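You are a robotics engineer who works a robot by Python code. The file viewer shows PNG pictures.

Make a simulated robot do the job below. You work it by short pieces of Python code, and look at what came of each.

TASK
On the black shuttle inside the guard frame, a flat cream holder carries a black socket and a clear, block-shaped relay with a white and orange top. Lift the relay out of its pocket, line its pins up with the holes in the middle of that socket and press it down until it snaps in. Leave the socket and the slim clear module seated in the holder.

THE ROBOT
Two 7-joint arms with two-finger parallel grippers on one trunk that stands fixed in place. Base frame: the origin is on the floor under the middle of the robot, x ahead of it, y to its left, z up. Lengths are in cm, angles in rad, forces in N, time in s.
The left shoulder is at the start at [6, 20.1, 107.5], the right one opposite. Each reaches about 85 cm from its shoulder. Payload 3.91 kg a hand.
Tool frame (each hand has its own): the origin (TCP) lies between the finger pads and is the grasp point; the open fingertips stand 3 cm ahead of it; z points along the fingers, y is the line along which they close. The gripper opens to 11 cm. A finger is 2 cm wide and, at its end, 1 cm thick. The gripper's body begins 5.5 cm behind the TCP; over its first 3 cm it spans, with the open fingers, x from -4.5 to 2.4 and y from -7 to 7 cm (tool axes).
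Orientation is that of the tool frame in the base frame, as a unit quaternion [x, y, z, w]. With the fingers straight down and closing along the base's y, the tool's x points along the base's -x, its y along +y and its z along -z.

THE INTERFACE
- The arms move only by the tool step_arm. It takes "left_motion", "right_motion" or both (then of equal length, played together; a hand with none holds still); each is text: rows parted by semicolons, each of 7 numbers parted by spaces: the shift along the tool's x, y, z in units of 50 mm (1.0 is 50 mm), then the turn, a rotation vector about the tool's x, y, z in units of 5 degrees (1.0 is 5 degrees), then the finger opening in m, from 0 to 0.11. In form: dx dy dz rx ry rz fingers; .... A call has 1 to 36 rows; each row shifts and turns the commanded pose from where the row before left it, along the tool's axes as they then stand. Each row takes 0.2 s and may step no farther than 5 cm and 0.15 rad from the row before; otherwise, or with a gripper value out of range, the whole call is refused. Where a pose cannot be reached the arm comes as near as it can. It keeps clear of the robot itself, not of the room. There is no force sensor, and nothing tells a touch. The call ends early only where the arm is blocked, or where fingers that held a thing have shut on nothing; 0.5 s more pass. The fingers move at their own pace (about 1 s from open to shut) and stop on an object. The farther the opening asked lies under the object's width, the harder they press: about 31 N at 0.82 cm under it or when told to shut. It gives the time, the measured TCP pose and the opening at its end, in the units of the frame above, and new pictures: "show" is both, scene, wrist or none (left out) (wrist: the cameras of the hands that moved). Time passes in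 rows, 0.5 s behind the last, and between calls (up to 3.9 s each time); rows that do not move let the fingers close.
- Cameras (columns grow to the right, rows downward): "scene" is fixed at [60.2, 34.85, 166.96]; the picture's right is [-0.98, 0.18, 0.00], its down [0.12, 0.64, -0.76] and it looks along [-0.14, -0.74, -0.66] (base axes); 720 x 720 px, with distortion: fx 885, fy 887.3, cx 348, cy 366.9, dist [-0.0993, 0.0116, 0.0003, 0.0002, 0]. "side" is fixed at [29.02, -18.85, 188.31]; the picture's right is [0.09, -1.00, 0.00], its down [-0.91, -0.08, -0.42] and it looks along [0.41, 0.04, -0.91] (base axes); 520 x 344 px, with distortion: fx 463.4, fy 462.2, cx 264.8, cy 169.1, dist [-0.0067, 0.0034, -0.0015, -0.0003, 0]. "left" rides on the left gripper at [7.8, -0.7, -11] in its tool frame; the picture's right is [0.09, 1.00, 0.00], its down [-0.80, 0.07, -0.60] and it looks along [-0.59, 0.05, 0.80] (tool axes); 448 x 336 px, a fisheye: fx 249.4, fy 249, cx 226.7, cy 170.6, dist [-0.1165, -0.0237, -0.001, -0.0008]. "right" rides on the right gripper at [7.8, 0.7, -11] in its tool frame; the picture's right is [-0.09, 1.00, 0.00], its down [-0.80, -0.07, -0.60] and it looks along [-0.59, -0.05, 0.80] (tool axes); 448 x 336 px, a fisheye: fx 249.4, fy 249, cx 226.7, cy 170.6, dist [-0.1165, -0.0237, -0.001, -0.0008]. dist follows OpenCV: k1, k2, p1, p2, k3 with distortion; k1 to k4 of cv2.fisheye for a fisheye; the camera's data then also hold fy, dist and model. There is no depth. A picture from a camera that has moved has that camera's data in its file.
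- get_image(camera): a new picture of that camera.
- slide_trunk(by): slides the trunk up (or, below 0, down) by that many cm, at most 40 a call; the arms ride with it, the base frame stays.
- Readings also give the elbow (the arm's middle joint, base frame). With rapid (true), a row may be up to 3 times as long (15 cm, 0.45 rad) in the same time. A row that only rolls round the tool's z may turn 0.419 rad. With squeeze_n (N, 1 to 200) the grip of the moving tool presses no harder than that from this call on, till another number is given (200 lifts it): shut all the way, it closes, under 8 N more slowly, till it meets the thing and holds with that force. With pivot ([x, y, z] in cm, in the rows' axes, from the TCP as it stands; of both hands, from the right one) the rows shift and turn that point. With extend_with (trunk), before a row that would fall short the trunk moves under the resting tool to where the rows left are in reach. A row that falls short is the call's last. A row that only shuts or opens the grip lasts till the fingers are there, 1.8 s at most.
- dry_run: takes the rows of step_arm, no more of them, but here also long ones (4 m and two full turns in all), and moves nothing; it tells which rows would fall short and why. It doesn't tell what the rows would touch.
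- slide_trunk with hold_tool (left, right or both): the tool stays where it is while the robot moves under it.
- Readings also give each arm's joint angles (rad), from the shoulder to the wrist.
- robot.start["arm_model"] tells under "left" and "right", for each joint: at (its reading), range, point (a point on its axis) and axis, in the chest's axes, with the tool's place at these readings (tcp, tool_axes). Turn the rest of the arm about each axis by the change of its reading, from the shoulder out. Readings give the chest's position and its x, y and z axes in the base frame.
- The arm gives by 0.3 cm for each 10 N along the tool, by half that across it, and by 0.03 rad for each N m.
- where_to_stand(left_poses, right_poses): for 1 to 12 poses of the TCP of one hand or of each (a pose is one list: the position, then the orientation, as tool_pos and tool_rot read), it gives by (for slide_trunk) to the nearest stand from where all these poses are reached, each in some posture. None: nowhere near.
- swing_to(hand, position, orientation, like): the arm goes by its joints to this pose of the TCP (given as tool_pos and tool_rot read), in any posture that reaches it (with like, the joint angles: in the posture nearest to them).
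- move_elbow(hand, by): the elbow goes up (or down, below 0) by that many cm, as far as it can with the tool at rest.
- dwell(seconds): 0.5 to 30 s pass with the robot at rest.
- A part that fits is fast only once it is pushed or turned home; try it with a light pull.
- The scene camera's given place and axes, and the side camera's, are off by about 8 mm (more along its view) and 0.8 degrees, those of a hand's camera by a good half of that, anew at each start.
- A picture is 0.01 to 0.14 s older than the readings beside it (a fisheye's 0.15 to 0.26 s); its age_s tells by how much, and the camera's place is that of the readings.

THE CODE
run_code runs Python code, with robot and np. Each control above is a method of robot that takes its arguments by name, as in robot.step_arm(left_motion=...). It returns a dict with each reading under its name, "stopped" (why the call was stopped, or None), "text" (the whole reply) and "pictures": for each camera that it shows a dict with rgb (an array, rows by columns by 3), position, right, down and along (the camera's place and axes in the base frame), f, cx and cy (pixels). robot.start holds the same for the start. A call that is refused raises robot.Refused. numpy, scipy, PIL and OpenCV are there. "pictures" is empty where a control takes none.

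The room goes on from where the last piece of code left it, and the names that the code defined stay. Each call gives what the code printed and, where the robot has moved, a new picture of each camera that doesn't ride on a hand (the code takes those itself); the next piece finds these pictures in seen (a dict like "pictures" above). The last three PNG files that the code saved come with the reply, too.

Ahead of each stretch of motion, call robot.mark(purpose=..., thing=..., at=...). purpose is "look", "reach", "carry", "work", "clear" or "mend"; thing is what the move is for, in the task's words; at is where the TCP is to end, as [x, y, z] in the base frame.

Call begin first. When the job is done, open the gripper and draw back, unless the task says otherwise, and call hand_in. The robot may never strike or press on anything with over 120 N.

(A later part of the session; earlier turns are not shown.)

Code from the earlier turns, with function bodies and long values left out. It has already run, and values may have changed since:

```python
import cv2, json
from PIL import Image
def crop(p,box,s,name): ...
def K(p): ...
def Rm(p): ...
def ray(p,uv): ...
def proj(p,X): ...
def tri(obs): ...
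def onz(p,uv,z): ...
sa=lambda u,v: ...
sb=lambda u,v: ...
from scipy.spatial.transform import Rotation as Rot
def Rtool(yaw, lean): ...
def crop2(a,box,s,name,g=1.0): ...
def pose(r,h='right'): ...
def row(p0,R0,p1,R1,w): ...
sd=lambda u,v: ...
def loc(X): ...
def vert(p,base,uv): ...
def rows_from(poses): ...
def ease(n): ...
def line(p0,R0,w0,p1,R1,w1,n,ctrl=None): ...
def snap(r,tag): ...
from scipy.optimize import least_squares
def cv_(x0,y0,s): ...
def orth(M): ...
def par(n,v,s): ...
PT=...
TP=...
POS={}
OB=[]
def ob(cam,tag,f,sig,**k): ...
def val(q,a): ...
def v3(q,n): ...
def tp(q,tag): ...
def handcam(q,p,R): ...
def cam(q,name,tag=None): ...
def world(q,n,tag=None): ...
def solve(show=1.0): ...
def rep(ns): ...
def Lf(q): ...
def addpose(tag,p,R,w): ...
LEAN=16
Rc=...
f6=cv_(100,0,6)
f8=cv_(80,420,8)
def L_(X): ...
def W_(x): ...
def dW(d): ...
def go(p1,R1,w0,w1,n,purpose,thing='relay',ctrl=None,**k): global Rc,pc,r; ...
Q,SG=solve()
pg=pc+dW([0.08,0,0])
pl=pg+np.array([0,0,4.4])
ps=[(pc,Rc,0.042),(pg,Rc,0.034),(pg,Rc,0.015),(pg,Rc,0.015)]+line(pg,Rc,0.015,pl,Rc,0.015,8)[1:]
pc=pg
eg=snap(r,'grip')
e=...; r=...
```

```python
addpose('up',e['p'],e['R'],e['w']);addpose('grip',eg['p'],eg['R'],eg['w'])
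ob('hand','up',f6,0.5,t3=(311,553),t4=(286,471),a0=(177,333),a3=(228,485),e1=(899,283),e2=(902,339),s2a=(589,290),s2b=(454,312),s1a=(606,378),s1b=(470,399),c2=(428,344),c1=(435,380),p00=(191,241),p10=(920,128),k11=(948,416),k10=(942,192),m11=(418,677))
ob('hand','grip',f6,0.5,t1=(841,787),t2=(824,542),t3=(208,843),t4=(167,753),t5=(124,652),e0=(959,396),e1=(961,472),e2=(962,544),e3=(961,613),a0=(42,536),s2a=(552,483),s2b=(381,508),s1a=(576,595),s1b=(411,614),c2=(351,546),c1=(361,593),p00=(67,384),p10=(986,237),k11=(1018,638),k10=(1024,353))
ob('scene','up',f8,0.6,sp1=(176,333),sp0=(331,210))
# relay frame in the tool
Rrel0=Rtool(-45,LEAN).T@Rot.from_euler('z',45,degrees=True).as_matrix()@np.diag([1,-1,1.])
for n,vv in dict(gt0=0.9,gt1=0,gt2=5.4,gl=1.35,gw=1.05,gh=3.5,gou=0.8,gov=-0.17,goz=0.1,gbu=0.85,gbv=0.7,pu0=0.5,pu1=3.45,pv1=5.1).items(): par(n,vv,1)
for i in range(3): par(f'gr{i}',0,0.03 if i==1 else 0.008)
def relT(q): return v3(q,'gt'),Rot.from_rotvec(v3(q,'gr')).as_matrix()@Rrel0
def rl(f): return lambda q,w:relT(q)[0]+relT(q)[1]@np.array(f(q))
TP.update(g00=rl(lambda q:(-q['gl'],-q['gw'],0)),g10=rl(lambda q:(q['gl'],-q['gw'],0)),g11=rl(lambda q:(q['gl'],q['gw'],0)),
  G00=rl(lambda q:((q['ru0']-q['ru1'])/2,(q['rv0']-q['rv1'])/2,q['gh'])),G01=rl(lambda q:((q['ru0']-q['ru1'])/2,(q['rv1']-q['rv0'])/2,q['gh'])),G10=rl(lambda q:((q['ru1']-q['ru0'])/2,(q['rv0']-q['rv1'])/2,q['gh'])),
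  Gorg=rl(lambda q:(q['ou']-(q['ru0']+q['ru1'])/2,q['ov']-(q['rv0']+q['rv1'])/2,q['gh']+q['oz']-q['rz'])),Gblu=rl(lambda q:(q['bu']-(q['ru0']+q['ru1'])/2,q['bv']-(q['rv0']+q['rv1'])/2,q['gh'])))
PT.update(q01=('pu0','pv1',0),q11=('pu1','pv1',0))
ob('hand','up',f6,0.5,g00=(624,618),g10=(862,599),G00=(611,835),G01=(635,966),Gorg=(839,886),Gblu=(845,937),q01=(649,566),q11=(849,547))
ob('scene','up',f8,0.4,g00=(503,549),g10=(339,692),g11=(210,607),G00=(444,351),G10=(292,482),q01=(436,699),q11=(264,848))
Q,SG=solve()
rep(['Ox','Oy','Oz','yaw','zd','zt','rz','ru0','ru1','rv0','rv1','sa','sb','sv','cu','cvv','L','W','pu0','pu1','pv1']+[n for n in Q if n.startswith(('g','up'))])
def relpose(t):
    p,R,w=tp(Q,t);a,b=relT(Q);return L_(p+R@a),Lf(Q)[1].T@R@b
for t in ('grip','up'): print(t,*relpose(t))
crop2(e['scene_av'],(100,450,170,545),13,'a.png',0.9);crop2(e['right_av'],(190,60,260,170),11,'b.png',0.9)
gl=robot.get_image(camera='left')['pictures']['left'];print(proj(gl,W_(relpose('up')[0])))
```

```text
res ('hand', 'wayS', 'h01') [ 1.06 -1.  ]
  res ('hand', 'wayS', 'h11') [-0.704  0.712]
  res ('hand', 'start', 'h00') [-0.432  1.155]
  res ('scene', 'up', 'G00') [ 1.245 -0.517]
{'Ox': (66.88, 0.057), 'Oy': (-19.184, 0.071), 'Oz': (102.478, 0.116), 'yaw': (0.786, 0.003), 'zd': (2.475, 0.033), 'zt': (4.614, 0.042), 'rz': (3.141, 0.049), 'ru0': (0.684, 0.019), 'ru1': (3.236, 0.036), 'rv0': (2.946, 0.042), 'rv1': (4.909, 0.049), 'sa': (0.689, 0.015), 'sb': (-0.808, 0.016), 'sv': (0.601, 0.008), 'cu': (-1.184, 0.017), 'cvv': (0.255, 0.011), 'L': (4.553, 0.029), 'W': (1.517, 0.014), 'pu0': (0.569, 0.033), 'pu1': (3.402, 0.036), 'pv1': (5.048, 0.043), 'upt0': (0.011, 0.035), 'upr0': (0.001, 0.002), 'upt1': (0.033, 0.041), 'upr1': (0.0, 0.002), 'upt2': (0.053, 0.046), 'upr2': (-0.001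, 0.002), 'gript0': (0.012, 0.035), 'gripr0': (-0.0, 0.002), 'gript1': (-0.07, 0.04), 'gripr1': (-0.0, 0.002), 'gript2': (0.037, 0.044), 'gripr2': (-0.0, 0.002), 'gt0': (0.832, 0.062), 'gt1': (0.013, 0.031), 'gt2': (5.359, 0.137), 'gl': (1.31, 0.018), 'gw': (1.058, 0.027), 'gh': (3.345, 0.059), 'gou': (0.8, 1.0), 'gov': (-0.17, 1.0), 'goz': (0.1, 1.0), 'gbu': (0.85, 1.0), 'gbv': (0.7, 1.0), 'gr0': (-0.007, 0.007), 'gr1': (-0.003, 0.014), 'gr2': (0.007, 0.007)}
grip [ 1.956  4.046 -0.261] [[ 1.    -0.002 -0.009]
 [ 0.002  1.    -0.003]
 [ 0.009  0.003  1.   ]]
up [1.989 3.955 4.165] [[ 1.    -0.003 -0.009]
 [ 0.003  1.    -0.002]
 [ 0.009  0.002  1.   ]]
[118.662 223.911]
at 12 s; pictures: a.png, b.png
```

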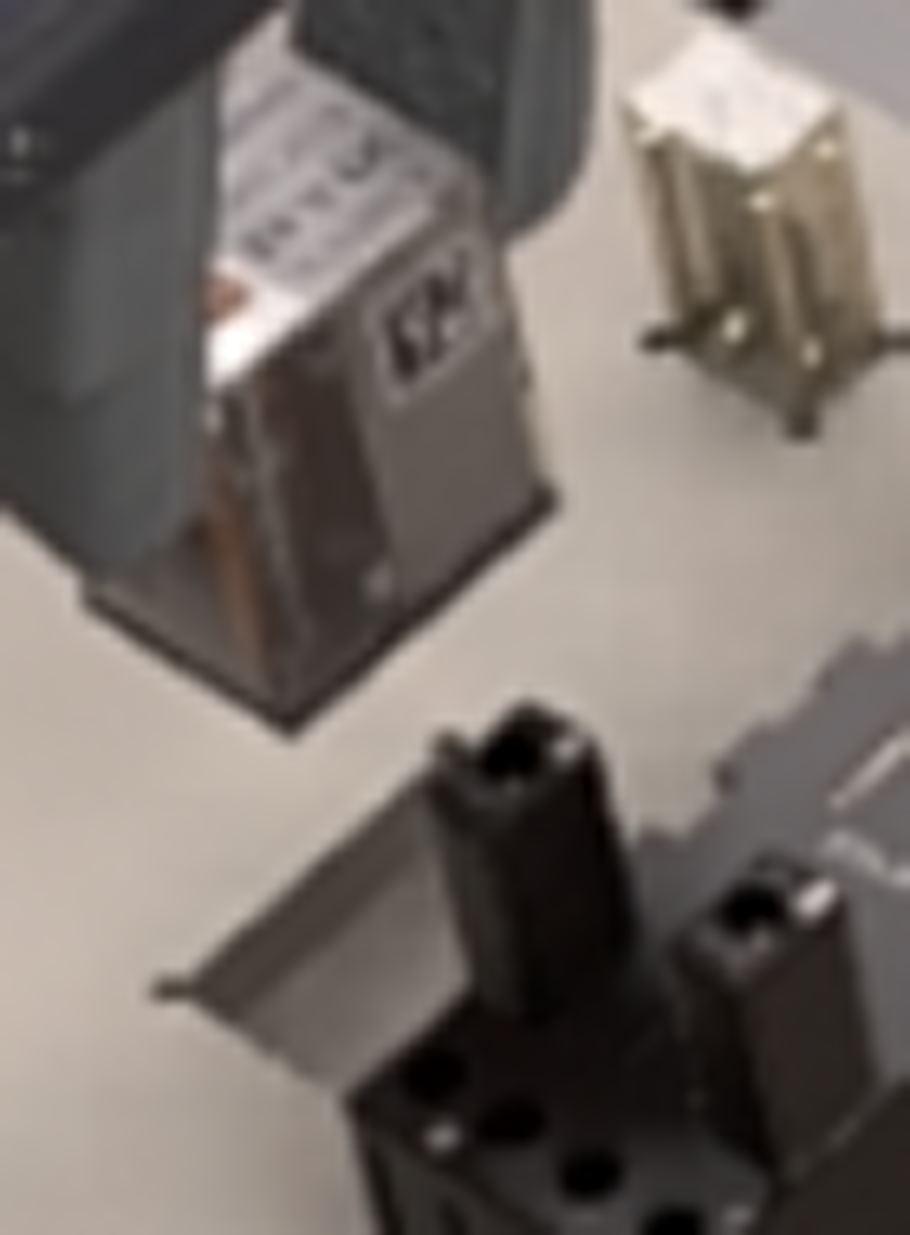

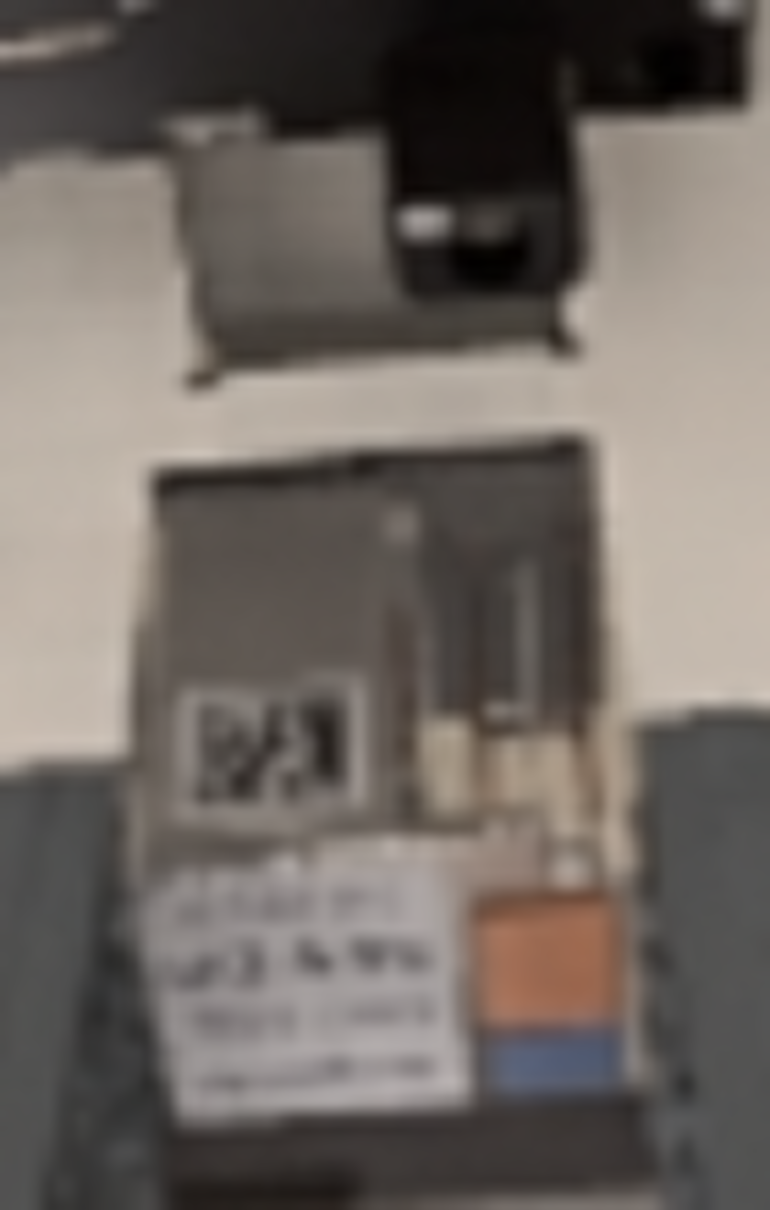

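```python
gt=relT(Q)[0].copy()
Rup=Rc.copy()
off=W_(relpose('up')[0])-(pc+Rc@gt)   # actual minus commanded relay base
print(off)
def relpath(b1,R1,n,ctrl=None,w=0.015):
    b0=pc+Rc@gt
    return [(b-R@gt,R,w) for b,R,w in line(b0,Rc,w,W_(b1)-off,R1,w,n,None if ctrl is None else W_(ctrl)-off)]
def run(ps,purpose,thing='relay',**k):
    global pc,Rc,r
    m=rows_from(ps);d=robot.dry_run(right_motion=m);assert 'every row' in d['text'],d['text']
    robot.mark(purpose=purpose,thing=thing,at=[float(a) for a in ps[-1][0]])
    r=robot.step_arm(right_motion=m,**k);pc,Rc=ps[-1][:2]
    print('t',r['t'],'stopped',r['stopped'],'pos',r['right_tool_pos'],'err',pose(r)[0]-pc,np.degrees(Rot.from_matrix(pose(r)[1]@Rc.T).as_rotvec()),'w',r['right_width'],'relay',L_(pose(r)[0]+pose(r)[1]@gt))
Rt_=Rot.from_rotvec(np.radians(22)*np.array([0.985,0.174,0])).as_matrix()@Rup
ps=relpath([0.05,0.2,4.9],Rt_,10,ctrl=[0.1,3.7,5.3])
for p,R,w in ps: print(L_(p+R@gt),L_(p+R@TP['g10'](Q,0)),L_(p+R@TP['g00'](Q,0)))
run(ps+[ps[-1]],'carry')
e=snap(r,'tilt');crop2(e['right_av'],(100,0,330,170),6,'a.png',0.7);crop2(e['scene_av'],(130,460,220,550),14,'b.png',0.8)
```

```text
[-0.182  0.052  0.31 ]
[2.081 4.121 3.855] [3.399 3.073 3.864] [0.779 3.052 3.841]
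[1.977 4.104 3.917] [3.295 3.056 3.943] [0.675 3.035 3.905]
[1.708 4.032 4.075] [3.025 2.986 4.148] [0.406 2.964 4.066]
[1.351 3.859 4.274] [2.666 2.816 4.416] [0.049 2.79  4.27 ]
[0.979 3.539 4.464] [2.288 2.504 4.69 ] [-0.322  2.47   4.467]
[0.652 3.054 4.606] [1.952 2.032 4.923] [-0.65   1.986  4.617]
[0.405 2.427 4.681] [1.694 1.422 5.087] [-0.897  1.36   4.699]
[0.25  1.726 4.691] [1.525 0.74  5.178] [-1.053  0.659  4.716]
[0.172 1.058 4.657] [1.435 0.091 5.209] [-1.131 -0.008  4.686]
[0.146 0.559 4.611] [ 1.399 -0.395  5.208] [-1.158 -0.506  4.645]
[0.142 0.366 4.59 ] [ 1.391 -0.583  5.203] [-1.162 -0.699  4.625]
t 14.5 stopped None pos [66.77, -20.96, 112.7] err [-0.339 -0.064  0.439] [-0.017 -0.079  0.113] w 2.58 relay [-0.141  0.174  5.028]
at 15 s; pictures: scene, side, a.png, b.png
```

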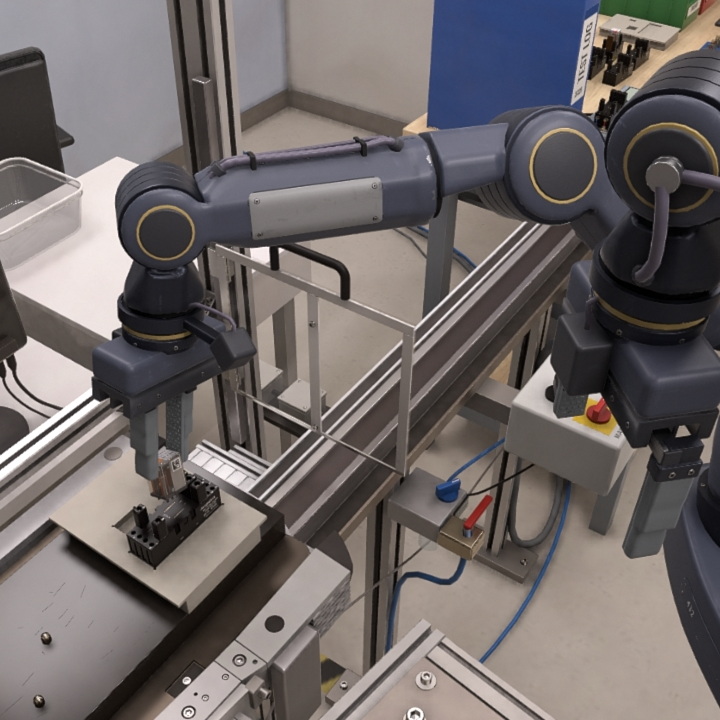

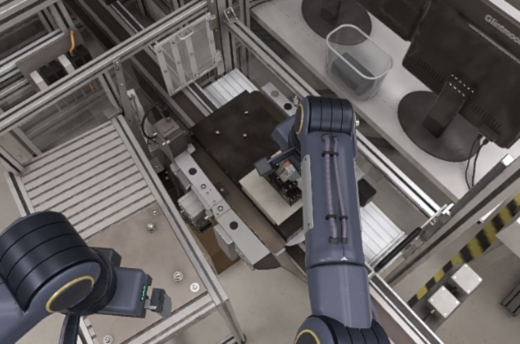

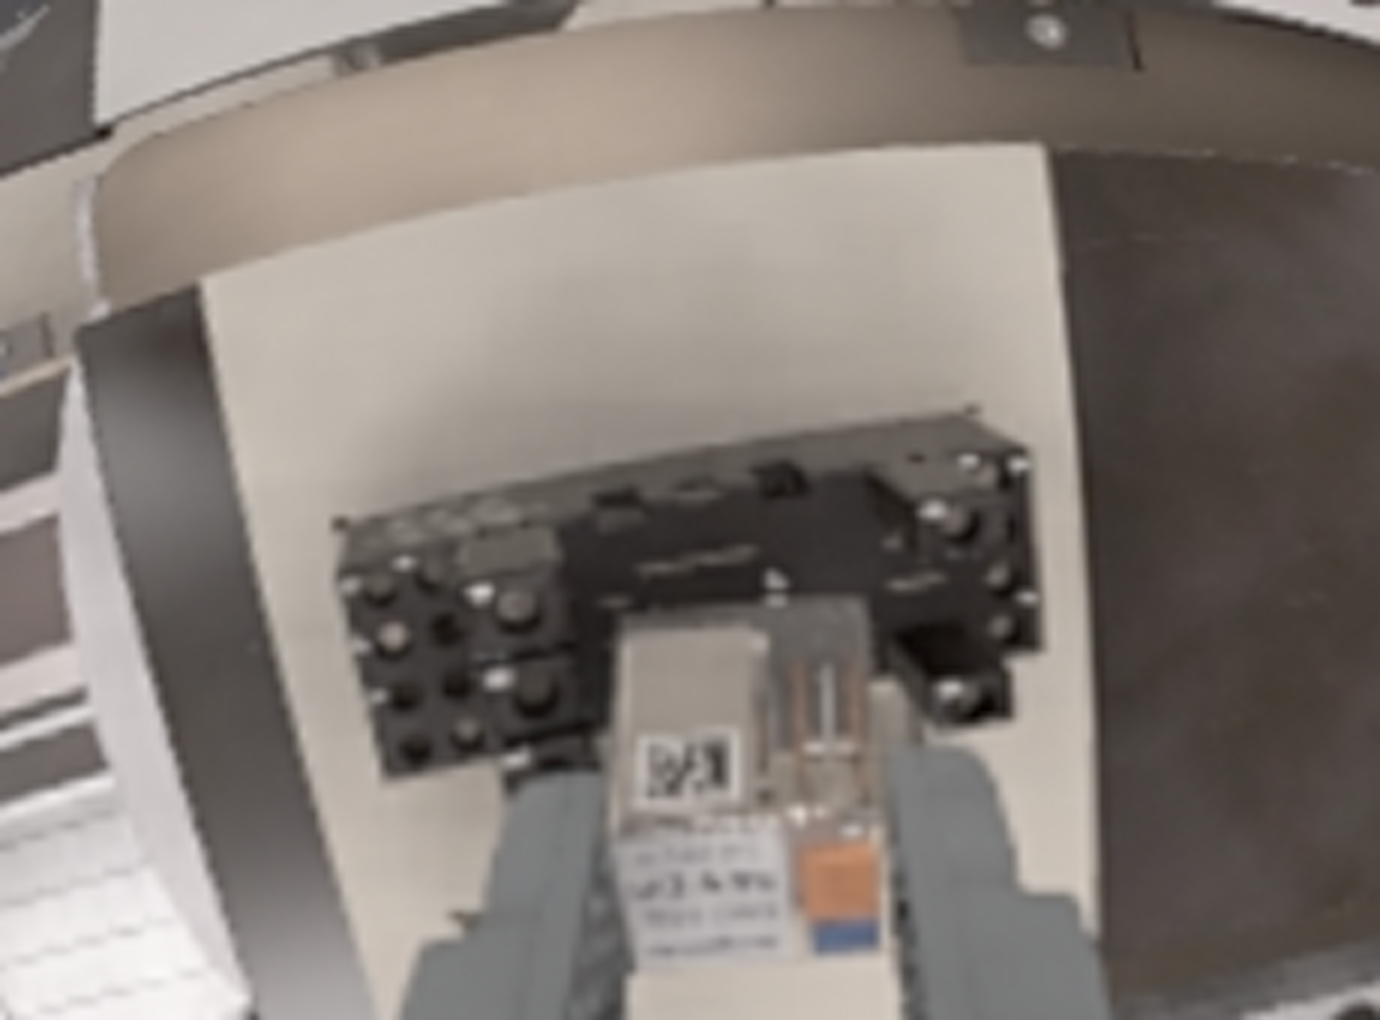

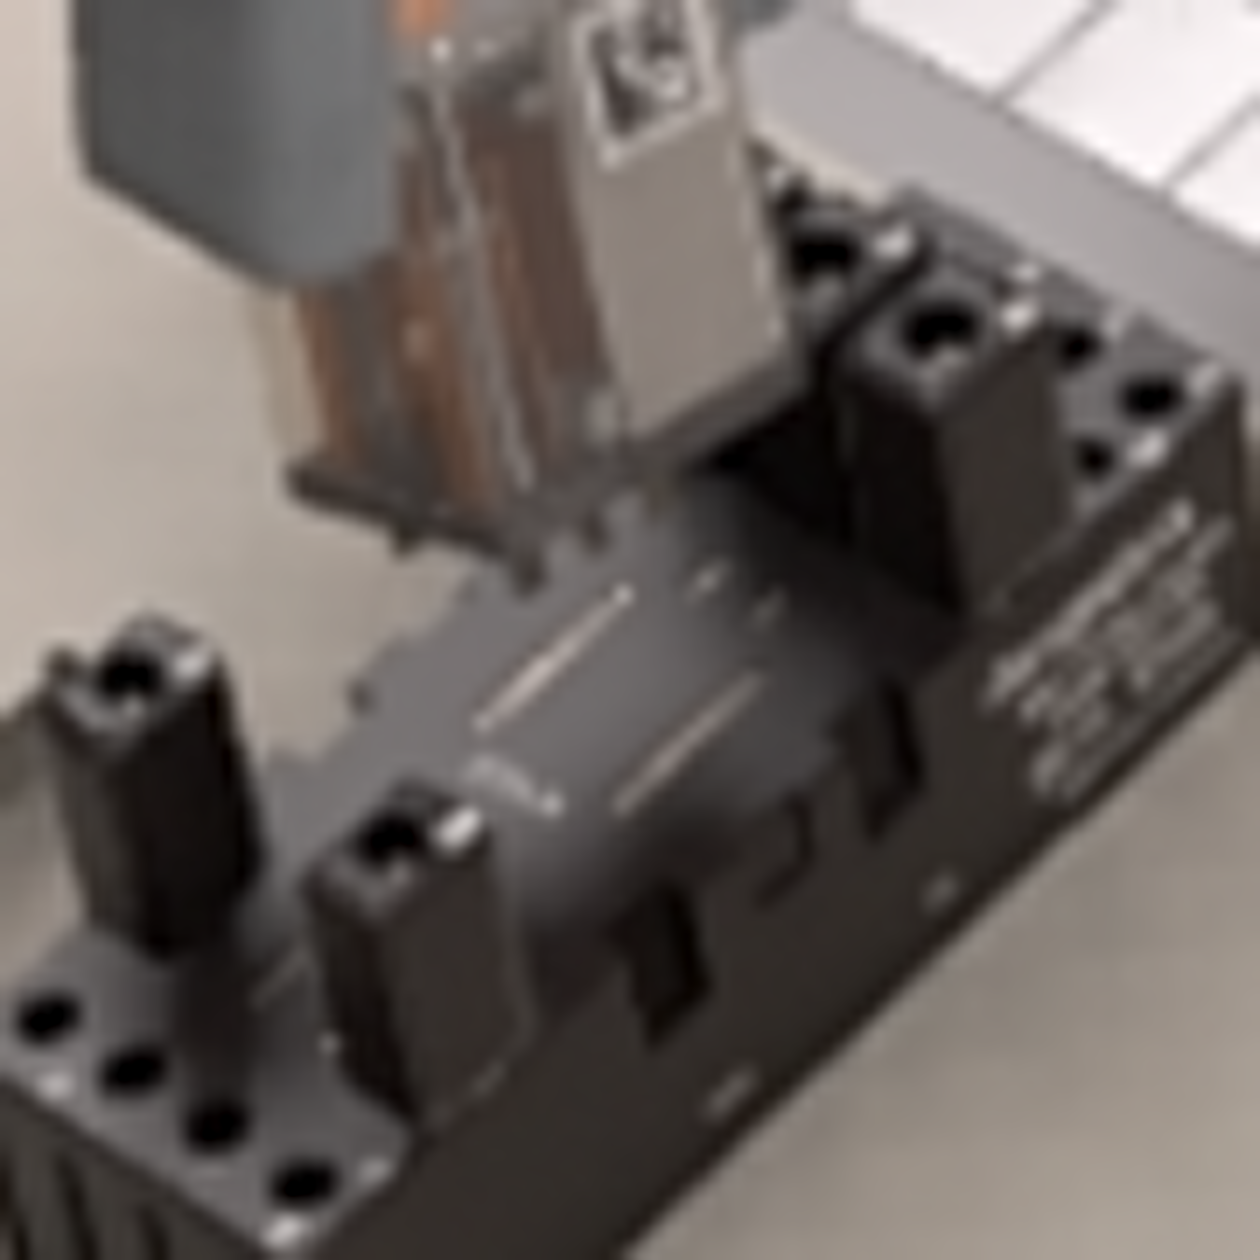

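```python
addpose('tilt',e['p'],e['R'],e['w'])
f14=cv_(130,460,14)
ob('hand','tilt',f6,0.6,t5=(519,609),t4=(535,694),t2=(960,524),a0=(380,588),a1=(392,640),a2=(403,695),a3=(415,748),b1=(446,628),b2=(457,684),b3=(469,738),s2a=(760,549),s2b=(638,571),p00=(340,522),p10=(973,410),k11=(1043,649),k10=(1030,447),k01=(385,780),h00=(200,280),h10=(1044,145))
ob('scene','tilt',f14,0.4,g11=(283,487),g00=(812,395))
Q,SG=solve()
rep(['zd','zt','sa','sb','sv','cu','cvv']+[n for n in Q if n.startswith(('gt','gl','gw','gh','gr0','gr1','gr2','tilt'))])
cs=cam(Q,'scene');b,Rr=relpose('tilt');print(b,Rr)
def torel(X): return (L_(X)-b)@Rr
o=torel(cs['position'])
for uv,vv in [((405,550),0.6),((529,585),-0.6),((593,543),-0.6),((657,502),-0.6)]:
    d=torel(cs['position']+ray(cs,f14(*uv)))-o;print(uv,o+d*(vv-o[1])/d[1])
av2=np.mean([robot.get_image(camera='scene')['pictures']['scene']['rgb'].astype(float) for i in range(8)],0)
box=(146,480,194,512);s=26
a=crop2(((av2-10)*2.4).clip(0,255),box,s,'a.png',1.0).copy()
def draw(a,c,Xs,box,s,col,closed=False):
    uv=(proj(c,Xs).reshape(-1,2)-np.array(box[:2])+.5)*s-.5
    cv2.polylines(a,[(uv*16).astype(np.int32)],closed,col,1,cv2.LINE_AA,4)
gl,gw=Q['gl'],Q['gw']
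draw(a,cs,W_(b+np.array([[-gl,-gw,0],[gl,-gw,0],[gl,gw,0],[-gl,gw,0]])@Rr.T),box,s,(0,255,0),True)
for uu,vv in [(u_,v_) for u_ in (0.85,0.3,-0.25) for v_ in (0.6,-0.6)]+[(-0.85,0.25),(-0.85,-0.25)]:
    draw(a,cs,W_(b+np.array([[uu-.12,vv,0],[uu-.12,vv,-.58],[uu+.12,vv,-.58],[uu+.12,vv,0]])@Rr.T),box,s,(255,0,0))
Image.fromarray(a).save('b.png')
```

```text
res ('scene', 'way', 'h10') [-1.008 -0.116]
  res ('hand', 'wayS', 'h01') [ 1.048 -1.07 ]
  res ('hand', 'start', 'h00') [-0.607  1.115]
  res ('scene', 'up', 'G00') [ 1.405 -0.542]
  res ('scene', 'tilt', 'g00') [-1.02  -0.918]
{'zd': (2.487, 0.032), 'zt': (4.638, 0.04), 'sa': (0.699, 0.014), 'sb': (-0.807, 0.015), 'sv': (0.604, 0.008), 'cu': (-1.184, 0.016), 'cvv': (0.256, 0.011), 'gt0': (0.818, 0.057), 'gt1': (-0.005, 0.03), 'gt2': (5.441, 0.116), 'gl': (1.313, 0.018), 'gw': (1.061, 0.024), 'gh': (3.392, 0.055), 'gr0': (-0.004, 0.006), 'gr1': (-0.007, 0.014), 'gr2': (0.011, 0.007), 'tiltt0': (0.096, 0.038), 'tiltr0': (-0.0, 0.002), 'tiltt1': (0.038, 0.046), 'tiltr1': (-0.0, 0.002), 'tiltt2': (-0.044, 0.052), 'tiltr2': (0.001, 0.002)}
[-0.012  0.216  4.955] [[ 0.975  0.025 -0.222]
 [ 0.043  0.953  0.299]
 [ 0.219 -0.301  0.928]]
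(405, 550) [ 0.78   0.6   -0.576]
(529, 585) [ 0.779 -0.6   -0.549]
(593, 543) [ 0.212 -0.6   -0.527]
(657, 502) [-0.359 -0.6   -0.511]
at 15 s; pictures: a.png, b.png
```

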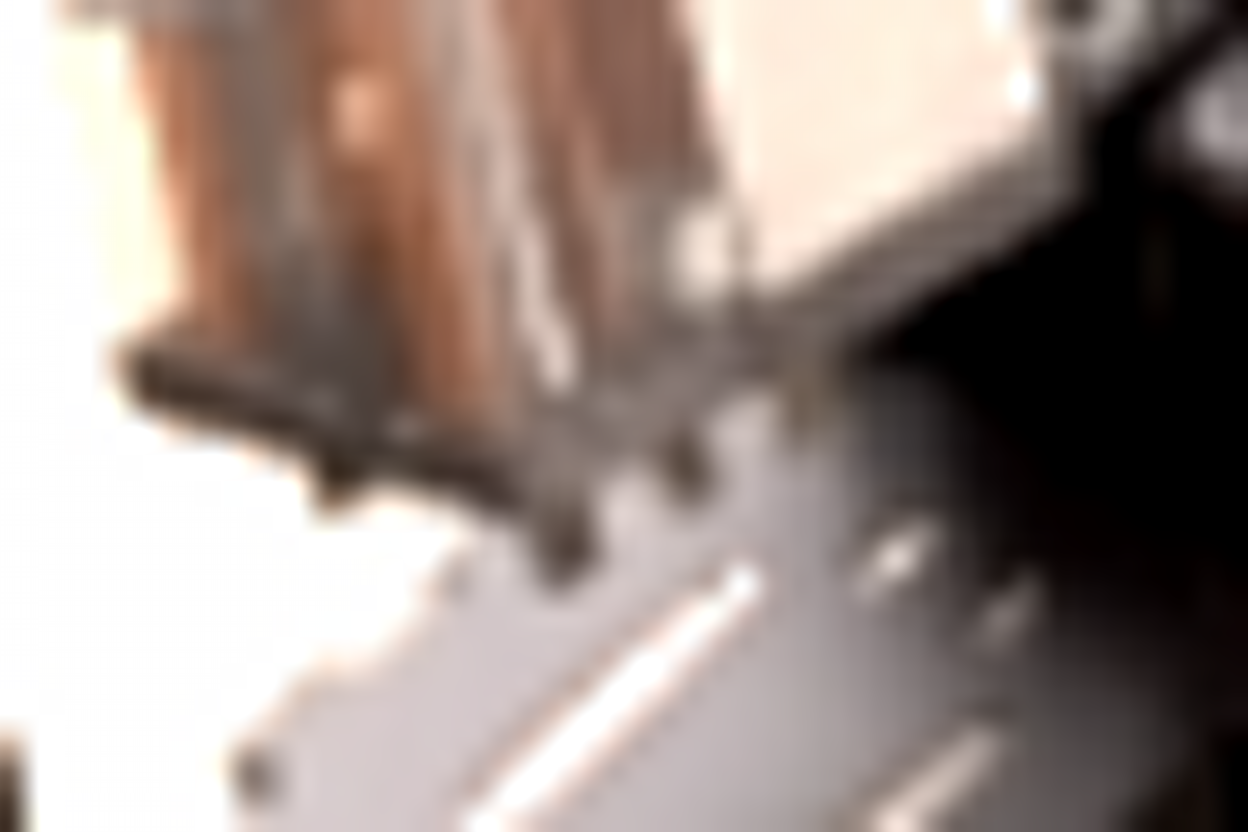

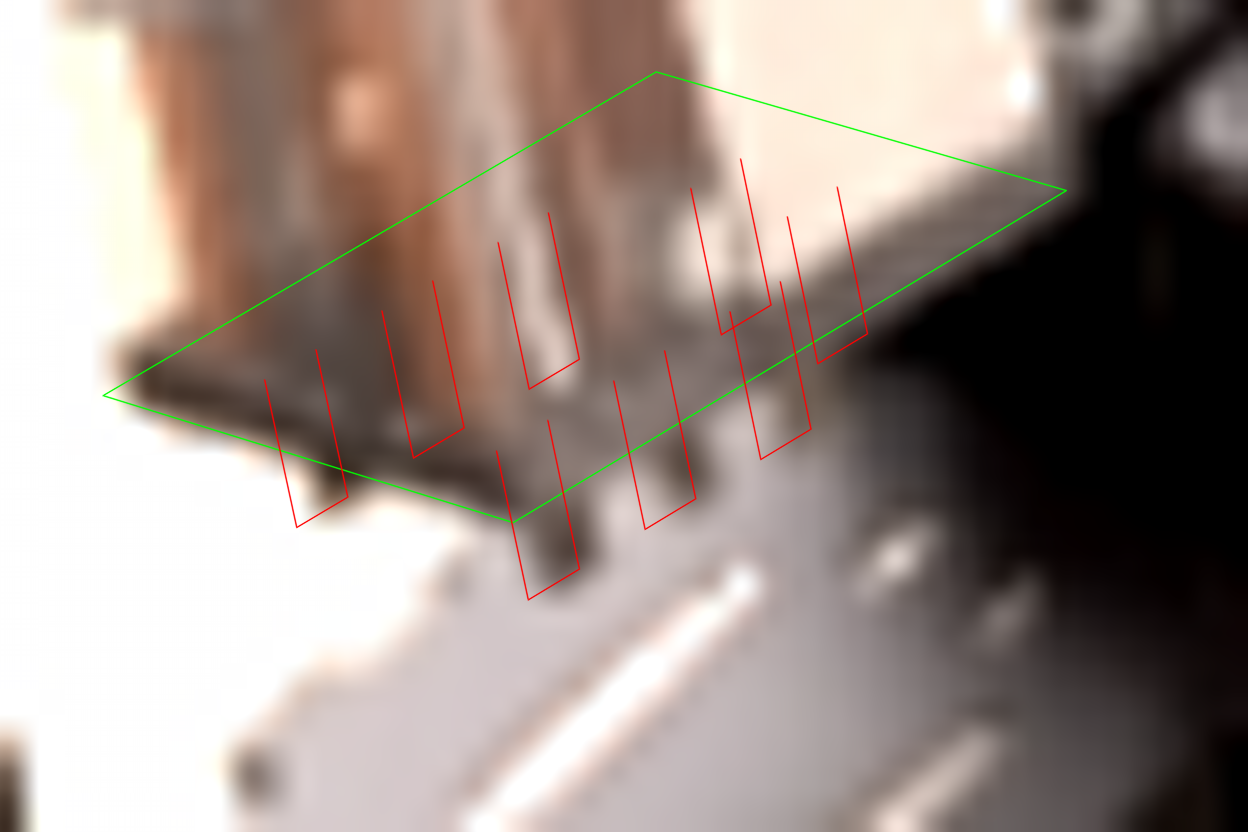

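```python
ps=relpath([-0.337,0.0,3.35],Rup,8,ctrl=[-0.15,0.0,4.8])
run(ps+[ps[-1]],'carry')
e=snap(r,'hov');crop2(e['right_av'],(110,30,340,200),6,'a.png',0.7);crop2(e['scene_av'],(120,470,220,570),12,'b.png',0.7)
```

```text
t 16.6 stopped None pos [66.16, -19.06, 111.2] err [-0.16  -0.023  0.357] [-0.319  0.083  0.168] w 2.58 relay [-0.398  0.084  3.399]
at 17 s; pictures: scene, side, a.png, b.png
```

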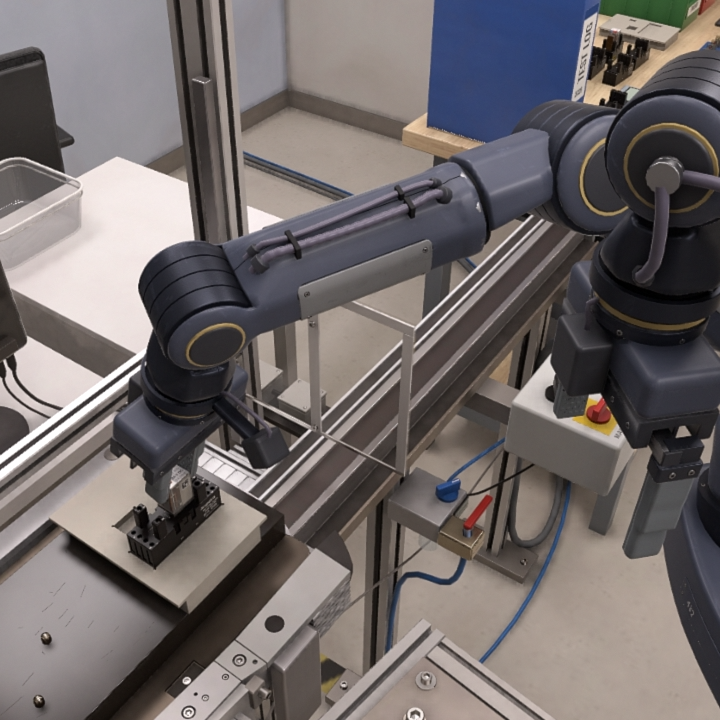

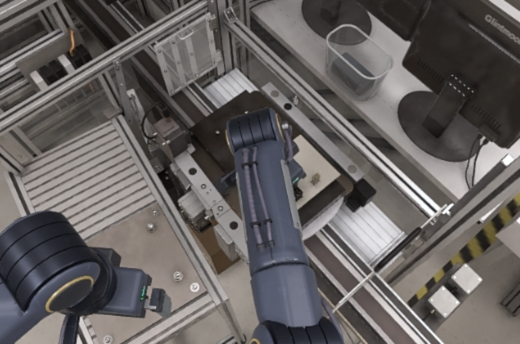

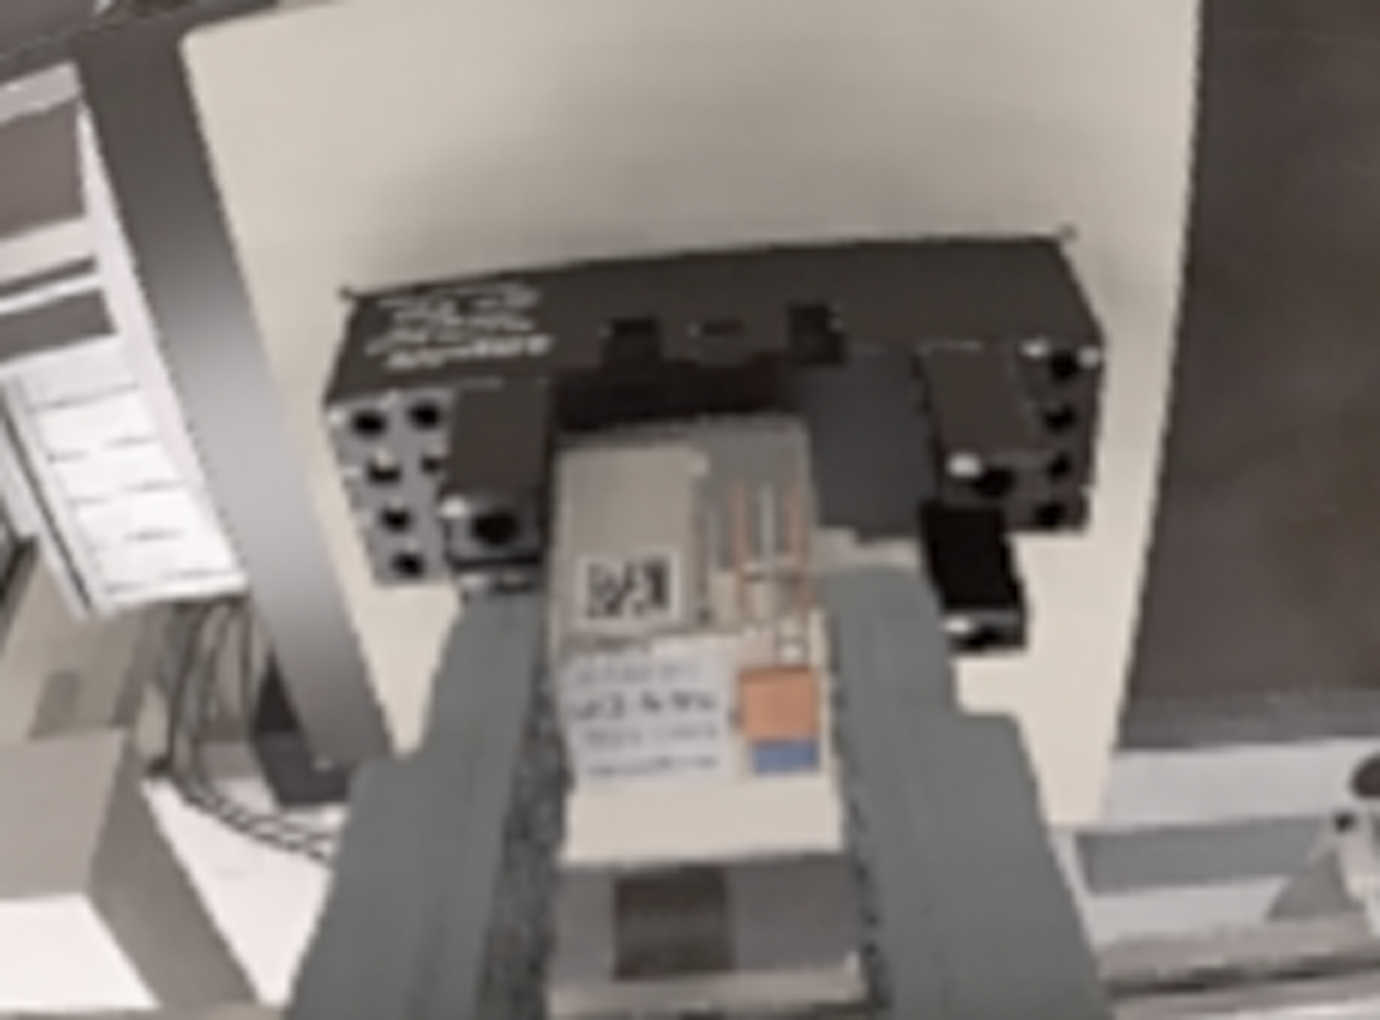

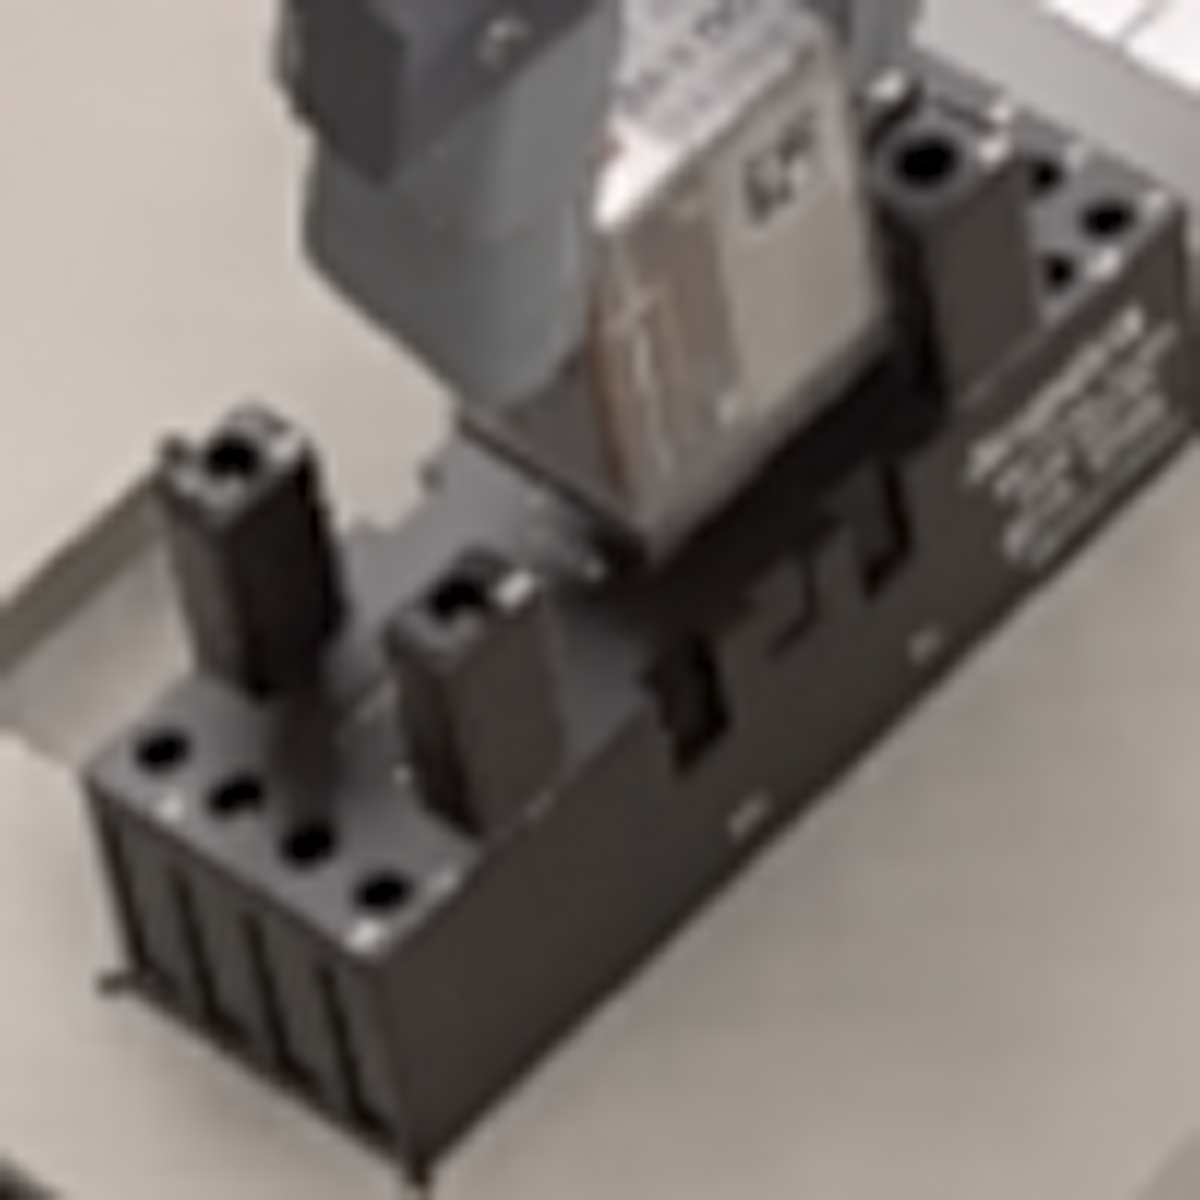

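```python
addpose('hov',e['p'],e['R'],e['w'])
g6=cv_(110,30,6);f12=cv_(120,470,12)
ob('hand','hov',g6,0.5,t5=(493,526),t2=(988,480),a0=(369,423),a1=(382,473),a2=(394,519),a3=(406,564),b0=(426,415),e0=(1064,366),e1=(1059,417),e2=(1053,466),e3=(1047,513),p00=(346,292),p10=(1069,233),k11=(1088,529),k10=(1103,336),k00=(325,406),k01=(378,585),h00=(183,40),Gorg=(779,706),Gblu=(785,757))
ob('scene','hov',f12,0.4,g11=(455,434),g10=(655,569),g00=(893,350),G10=(599,234),sp1=(501,42))
Q,SG=solve()
rep(['zd','zt','sa','sb','sv','cu','cvv','rv0','rv1','pv1']+[n for n in Q if n.startswith(('gt','gl','gw','gh','gr0','gr1','gr2','hov'))])
for t in ('grip','up','hov'): print(t,*relpose(t))
def overlay(e,tag):
    b,Rr=relpose(tag);gl,gw,gh=Q['gl'],Q['gw'],Q['gh'];L,W,zd=Q['L'],Q['W'],Q['zd']
    for c,im,box,s,nm in ((cam(Q,'scene'),e['scene_av'],(140,465,220,545),15,'a.png'),(cam(Q,'hand',tag),e['right_av'],(155,60,305,170),9,'b.png')):
        a=crop2(im,box,s,None,0.6).copy()
        for z in (0,gh): draw(a,c,W_(b+np.array([[-gl,-gw,z],[gl,-gw,z],[gl,gw,z],[-gl,gw,z]])@Rr.T),box,s,(0,255,0),True)
        us=np.linspace(-L,L,20)
        draw(a,c,W_([[x,-W,zd] for x in us]+[[x,W,zd] for x in us[::-1]]),box,s,(255,0,0),True)
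        draw(a,c,W_([[x,-W,0] for x in us]),box,s,(255,0,0))
        Image.fromarray(a).save(nm)
overlay(e,'hov')
```

```text
res ('scene', 'way', 'h10') [-1.025 -0.052]
  res ('hand', 'wayS', 'h01') [ 1.156 -1.026]
  res ('hand', 'start', 'h00') [-0.621  1.535]
  res ('scene', 'up', 'G00') [ 1.489 -0.664]
  res ('scene', 'tilt', 'g00') [-0.934 -0.721]
{'zd': (2.482, 0.03), 'zt': (4.631, 0.038), 'sa': (0.694, 0.013), 'sb': (-0.809, 0.014), 'sv': (0.603, 0.008), 'cu': (-1.185, 0.015), 'cvv': (0.256, 0.011), 'rv0': (2.966, 0.04), 'rv1': (4.923, 0.048), 'pv1': (5.051, 0.042), 'gt0': (0.863, 0.053), 'gt1': (0.007, 0.029), 'gt2': (5.415, 0.112), 'gl': (1.316, 0.016), 'gw': (1.052, 0.019), 'gh': (3.438, 0.05), 'gr0': (-0.008, 0.006), 'gr1': (-0.009, 0.012), 'gr2': (0.012, 0.007), 'hovt0': (-0.095, 0.035), 'hovr0': (0.002, 0.002), 'hovt1': (0.083, 0.038), 'hovr1': (0.0, 0.002), 'hovt2': (-0.049, 0.039), 'hovr2': (-0.001, 0.002)}
grip [ 1.958  4.033 -0.306] [[ 1.    -0.006 -0.011]
 [ 0.006  1.    -0.009]
 [ 0.011  0.009  1.   ]]
up [1.994 3.954 4.136] [[ 1.    -0.007 -0.011]
 [ 0.007  1.    -0.009]
 [ 0.011  0.009  1.   ]]
hov [-0.411 -0.06   3.236] [[ 1.    -0.01  -0.007]
 [ 0.01   1.    -0.01 ]
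 [ 0.007  0.01   1.   ]]
at 17 s; pictures: a.png, b.png
```

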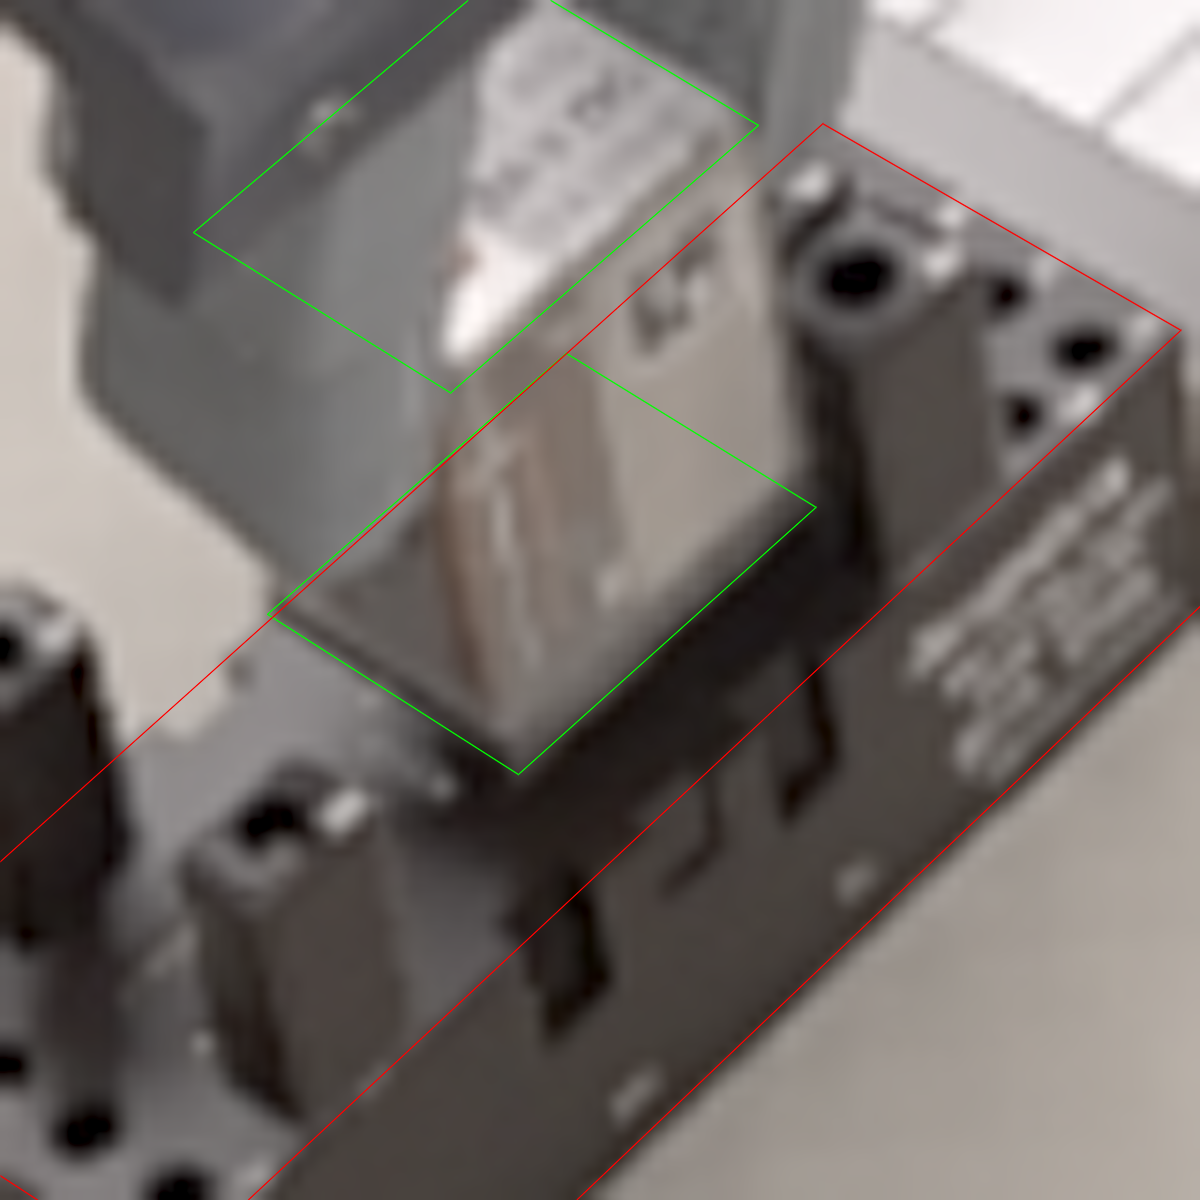

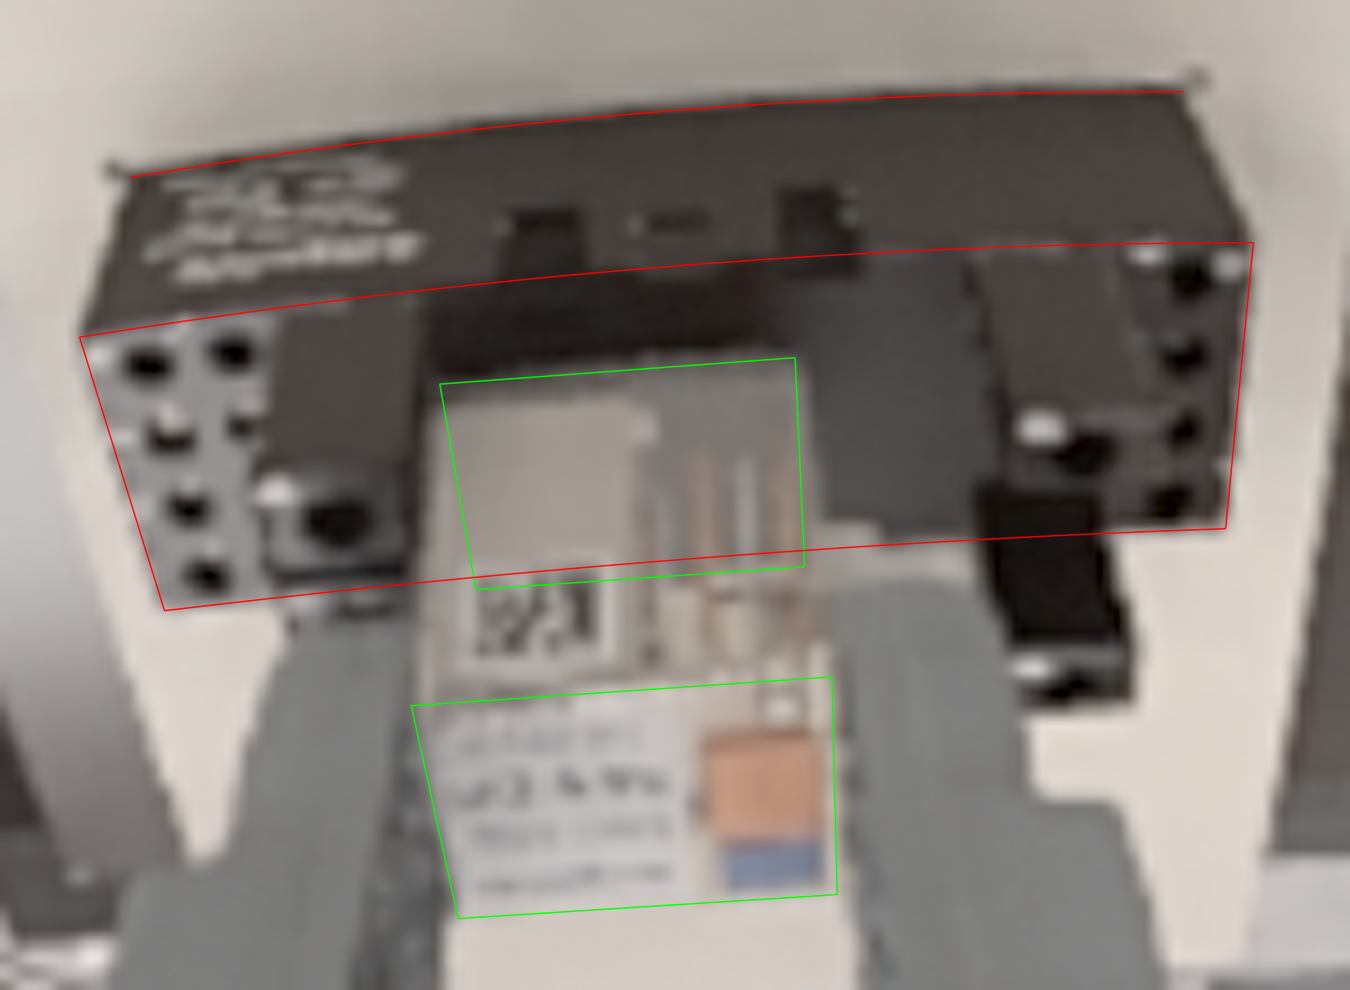

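```python
eh=e
def gray(a): return (255*(a.mean(2)/255).clip(0,1)**0.6).astype(np.uint8)
def lk(a,b,pts,guess=None,win=11):
    p0=np.array(pts,np.float32).reshape(-1,1,2);g=p0.copy() if guess is None else np.array(guess,np.float32).reshape(-1,1,2)
    p,st,er=cv2.calcOpticalFlowPyrLK(gray(a),gray(b),p0,g,winSize=(win,win),maxLevel=0,flags=cv2.OPTFLOW_USE_INITIAL_FLOW,criteria=(3,50,0.001))
    return p.reshape(-1,2)
def track(e):
    p0,R0,_=tp(Q,'hov');ch=handcam(Q,p0,R0);cs=cam(Q,'scene')
    X=np.array([world(Q,n) for n in ('t5','a0','a2','a3','b0','e0','e1','p00','p10','k11','k10','k00','k01','h00','h10','t2')]+[W_([-3,-1.52,0.8]),W_([-3,-1.52,1.6]),W_([1.2,-1.52,1.4])])
    pi=p0+e['p']-eh['p'];Ri=e['R']@eh['R'].T@R0
    uv=lk(eh['right_av'],e['right_av'],proj(ch,X),proj(handcam(Q,pi,Ri),X))
    a,bR=relT(Q);Y=np.array([a+bR@np.array(y) for y in ([-0.6,-1.05,2.6],[0,-0.3,3.4])]+[TP['sp1'](Q,0),TP['sp0'](Q,0)])
    Y=Y[2:]
    us=lk(eh['scene_av'],e['scene_av'],proj(cs,p0+Y@R0.T),proj(cs,pi+Y@Ri.T),15)
    def f(x):
        p=pi+x[:3];R=Rot.from_rotvec(x[3:]).as_matrix()@Ri
        return np.r_[(proj(handcam(Q,p,R),X)-uv).ravel()/0.25,(proj(cs,p+Y@R.T)-us).ravel()/0.4,x[:3]/0.1,x[3:]/0.002]
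    s=least_squares(f,np.zeros(6),loss='cauchy',f_scale=2,x_scale=[.1]*3+[.002]*3);p=pi+s.x[:3];R=Rot.from_rotvec(s.x[3:]).as_matrix()@Ri
    rp=np.array([g6(628,588),g6(779,725),g6(700,455),g6(650,720)])
    print('relay if no slip',L_(p+R@a),'rot',np.degrees(Rot.from_matrix(R@R0.T).as_rotvec()),'med res',np.median(np.abs(s.fun)),'by reading',L_(pi+Ri@a),'\nslip px',(lk(eh['right_av'],e['right_av'],rp,None,15)-rp).ravel())
    return p,R
def rel_rows(ds,R1=None,w=0.015):
    b=pc+Rc@gt;R1=Rc if R1 is None else R1;ps=[(pc,Rc,w)]
    for d in ds: b=b+dW(d);ps.append((b-R1@gt,R1,w))
    return ps
bh=pc+Rc@gt;Lh=relpose('hov')[0]
def cmd(): return Lh+(pc+Rc@gt-bh)@Lf(Q)[1]
def look(tag):
    global e
    e=snap(r,tag);print('cmd',cmd());track(e)
    crop2(e['right_av'],(155,60,305,180),9,'a.png',0.6);crop2(e['scene_av'],(130,465,225,560),13,'b.png',0.6)
run(rel_rows([[0.07,0.06,-0.06],[0,0,-0.1],[0,0,-0.15],[0,0,-0.13],[0,0,0]],Rot.from_euler('z',0.3,degrees=True).as_matrix()@Rc),'carry')
look('in1')
```

```text
t 17.7 stopped None pos [66.22, -19.05, 110.91] err [-0.189 -0.017  0.507] [-0.258 -0.066 -0.112] w 2.58 relay [-0.341  0.13   3.06 ]
cmd [-0.341 -0.     2.796]
relay if no slip [-0.292 -0.006  3.016] rot [-0.148 -0.158  0.113] med res 0.446013989646616 by reading [-0.347 -0.019  2.946] 
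slip px [ 0.017 -0.022 -0.064  0.104 -0.275  0.329  0.135  0.019]
at 18 s; pictures: scene, side, a.png, b.png
```

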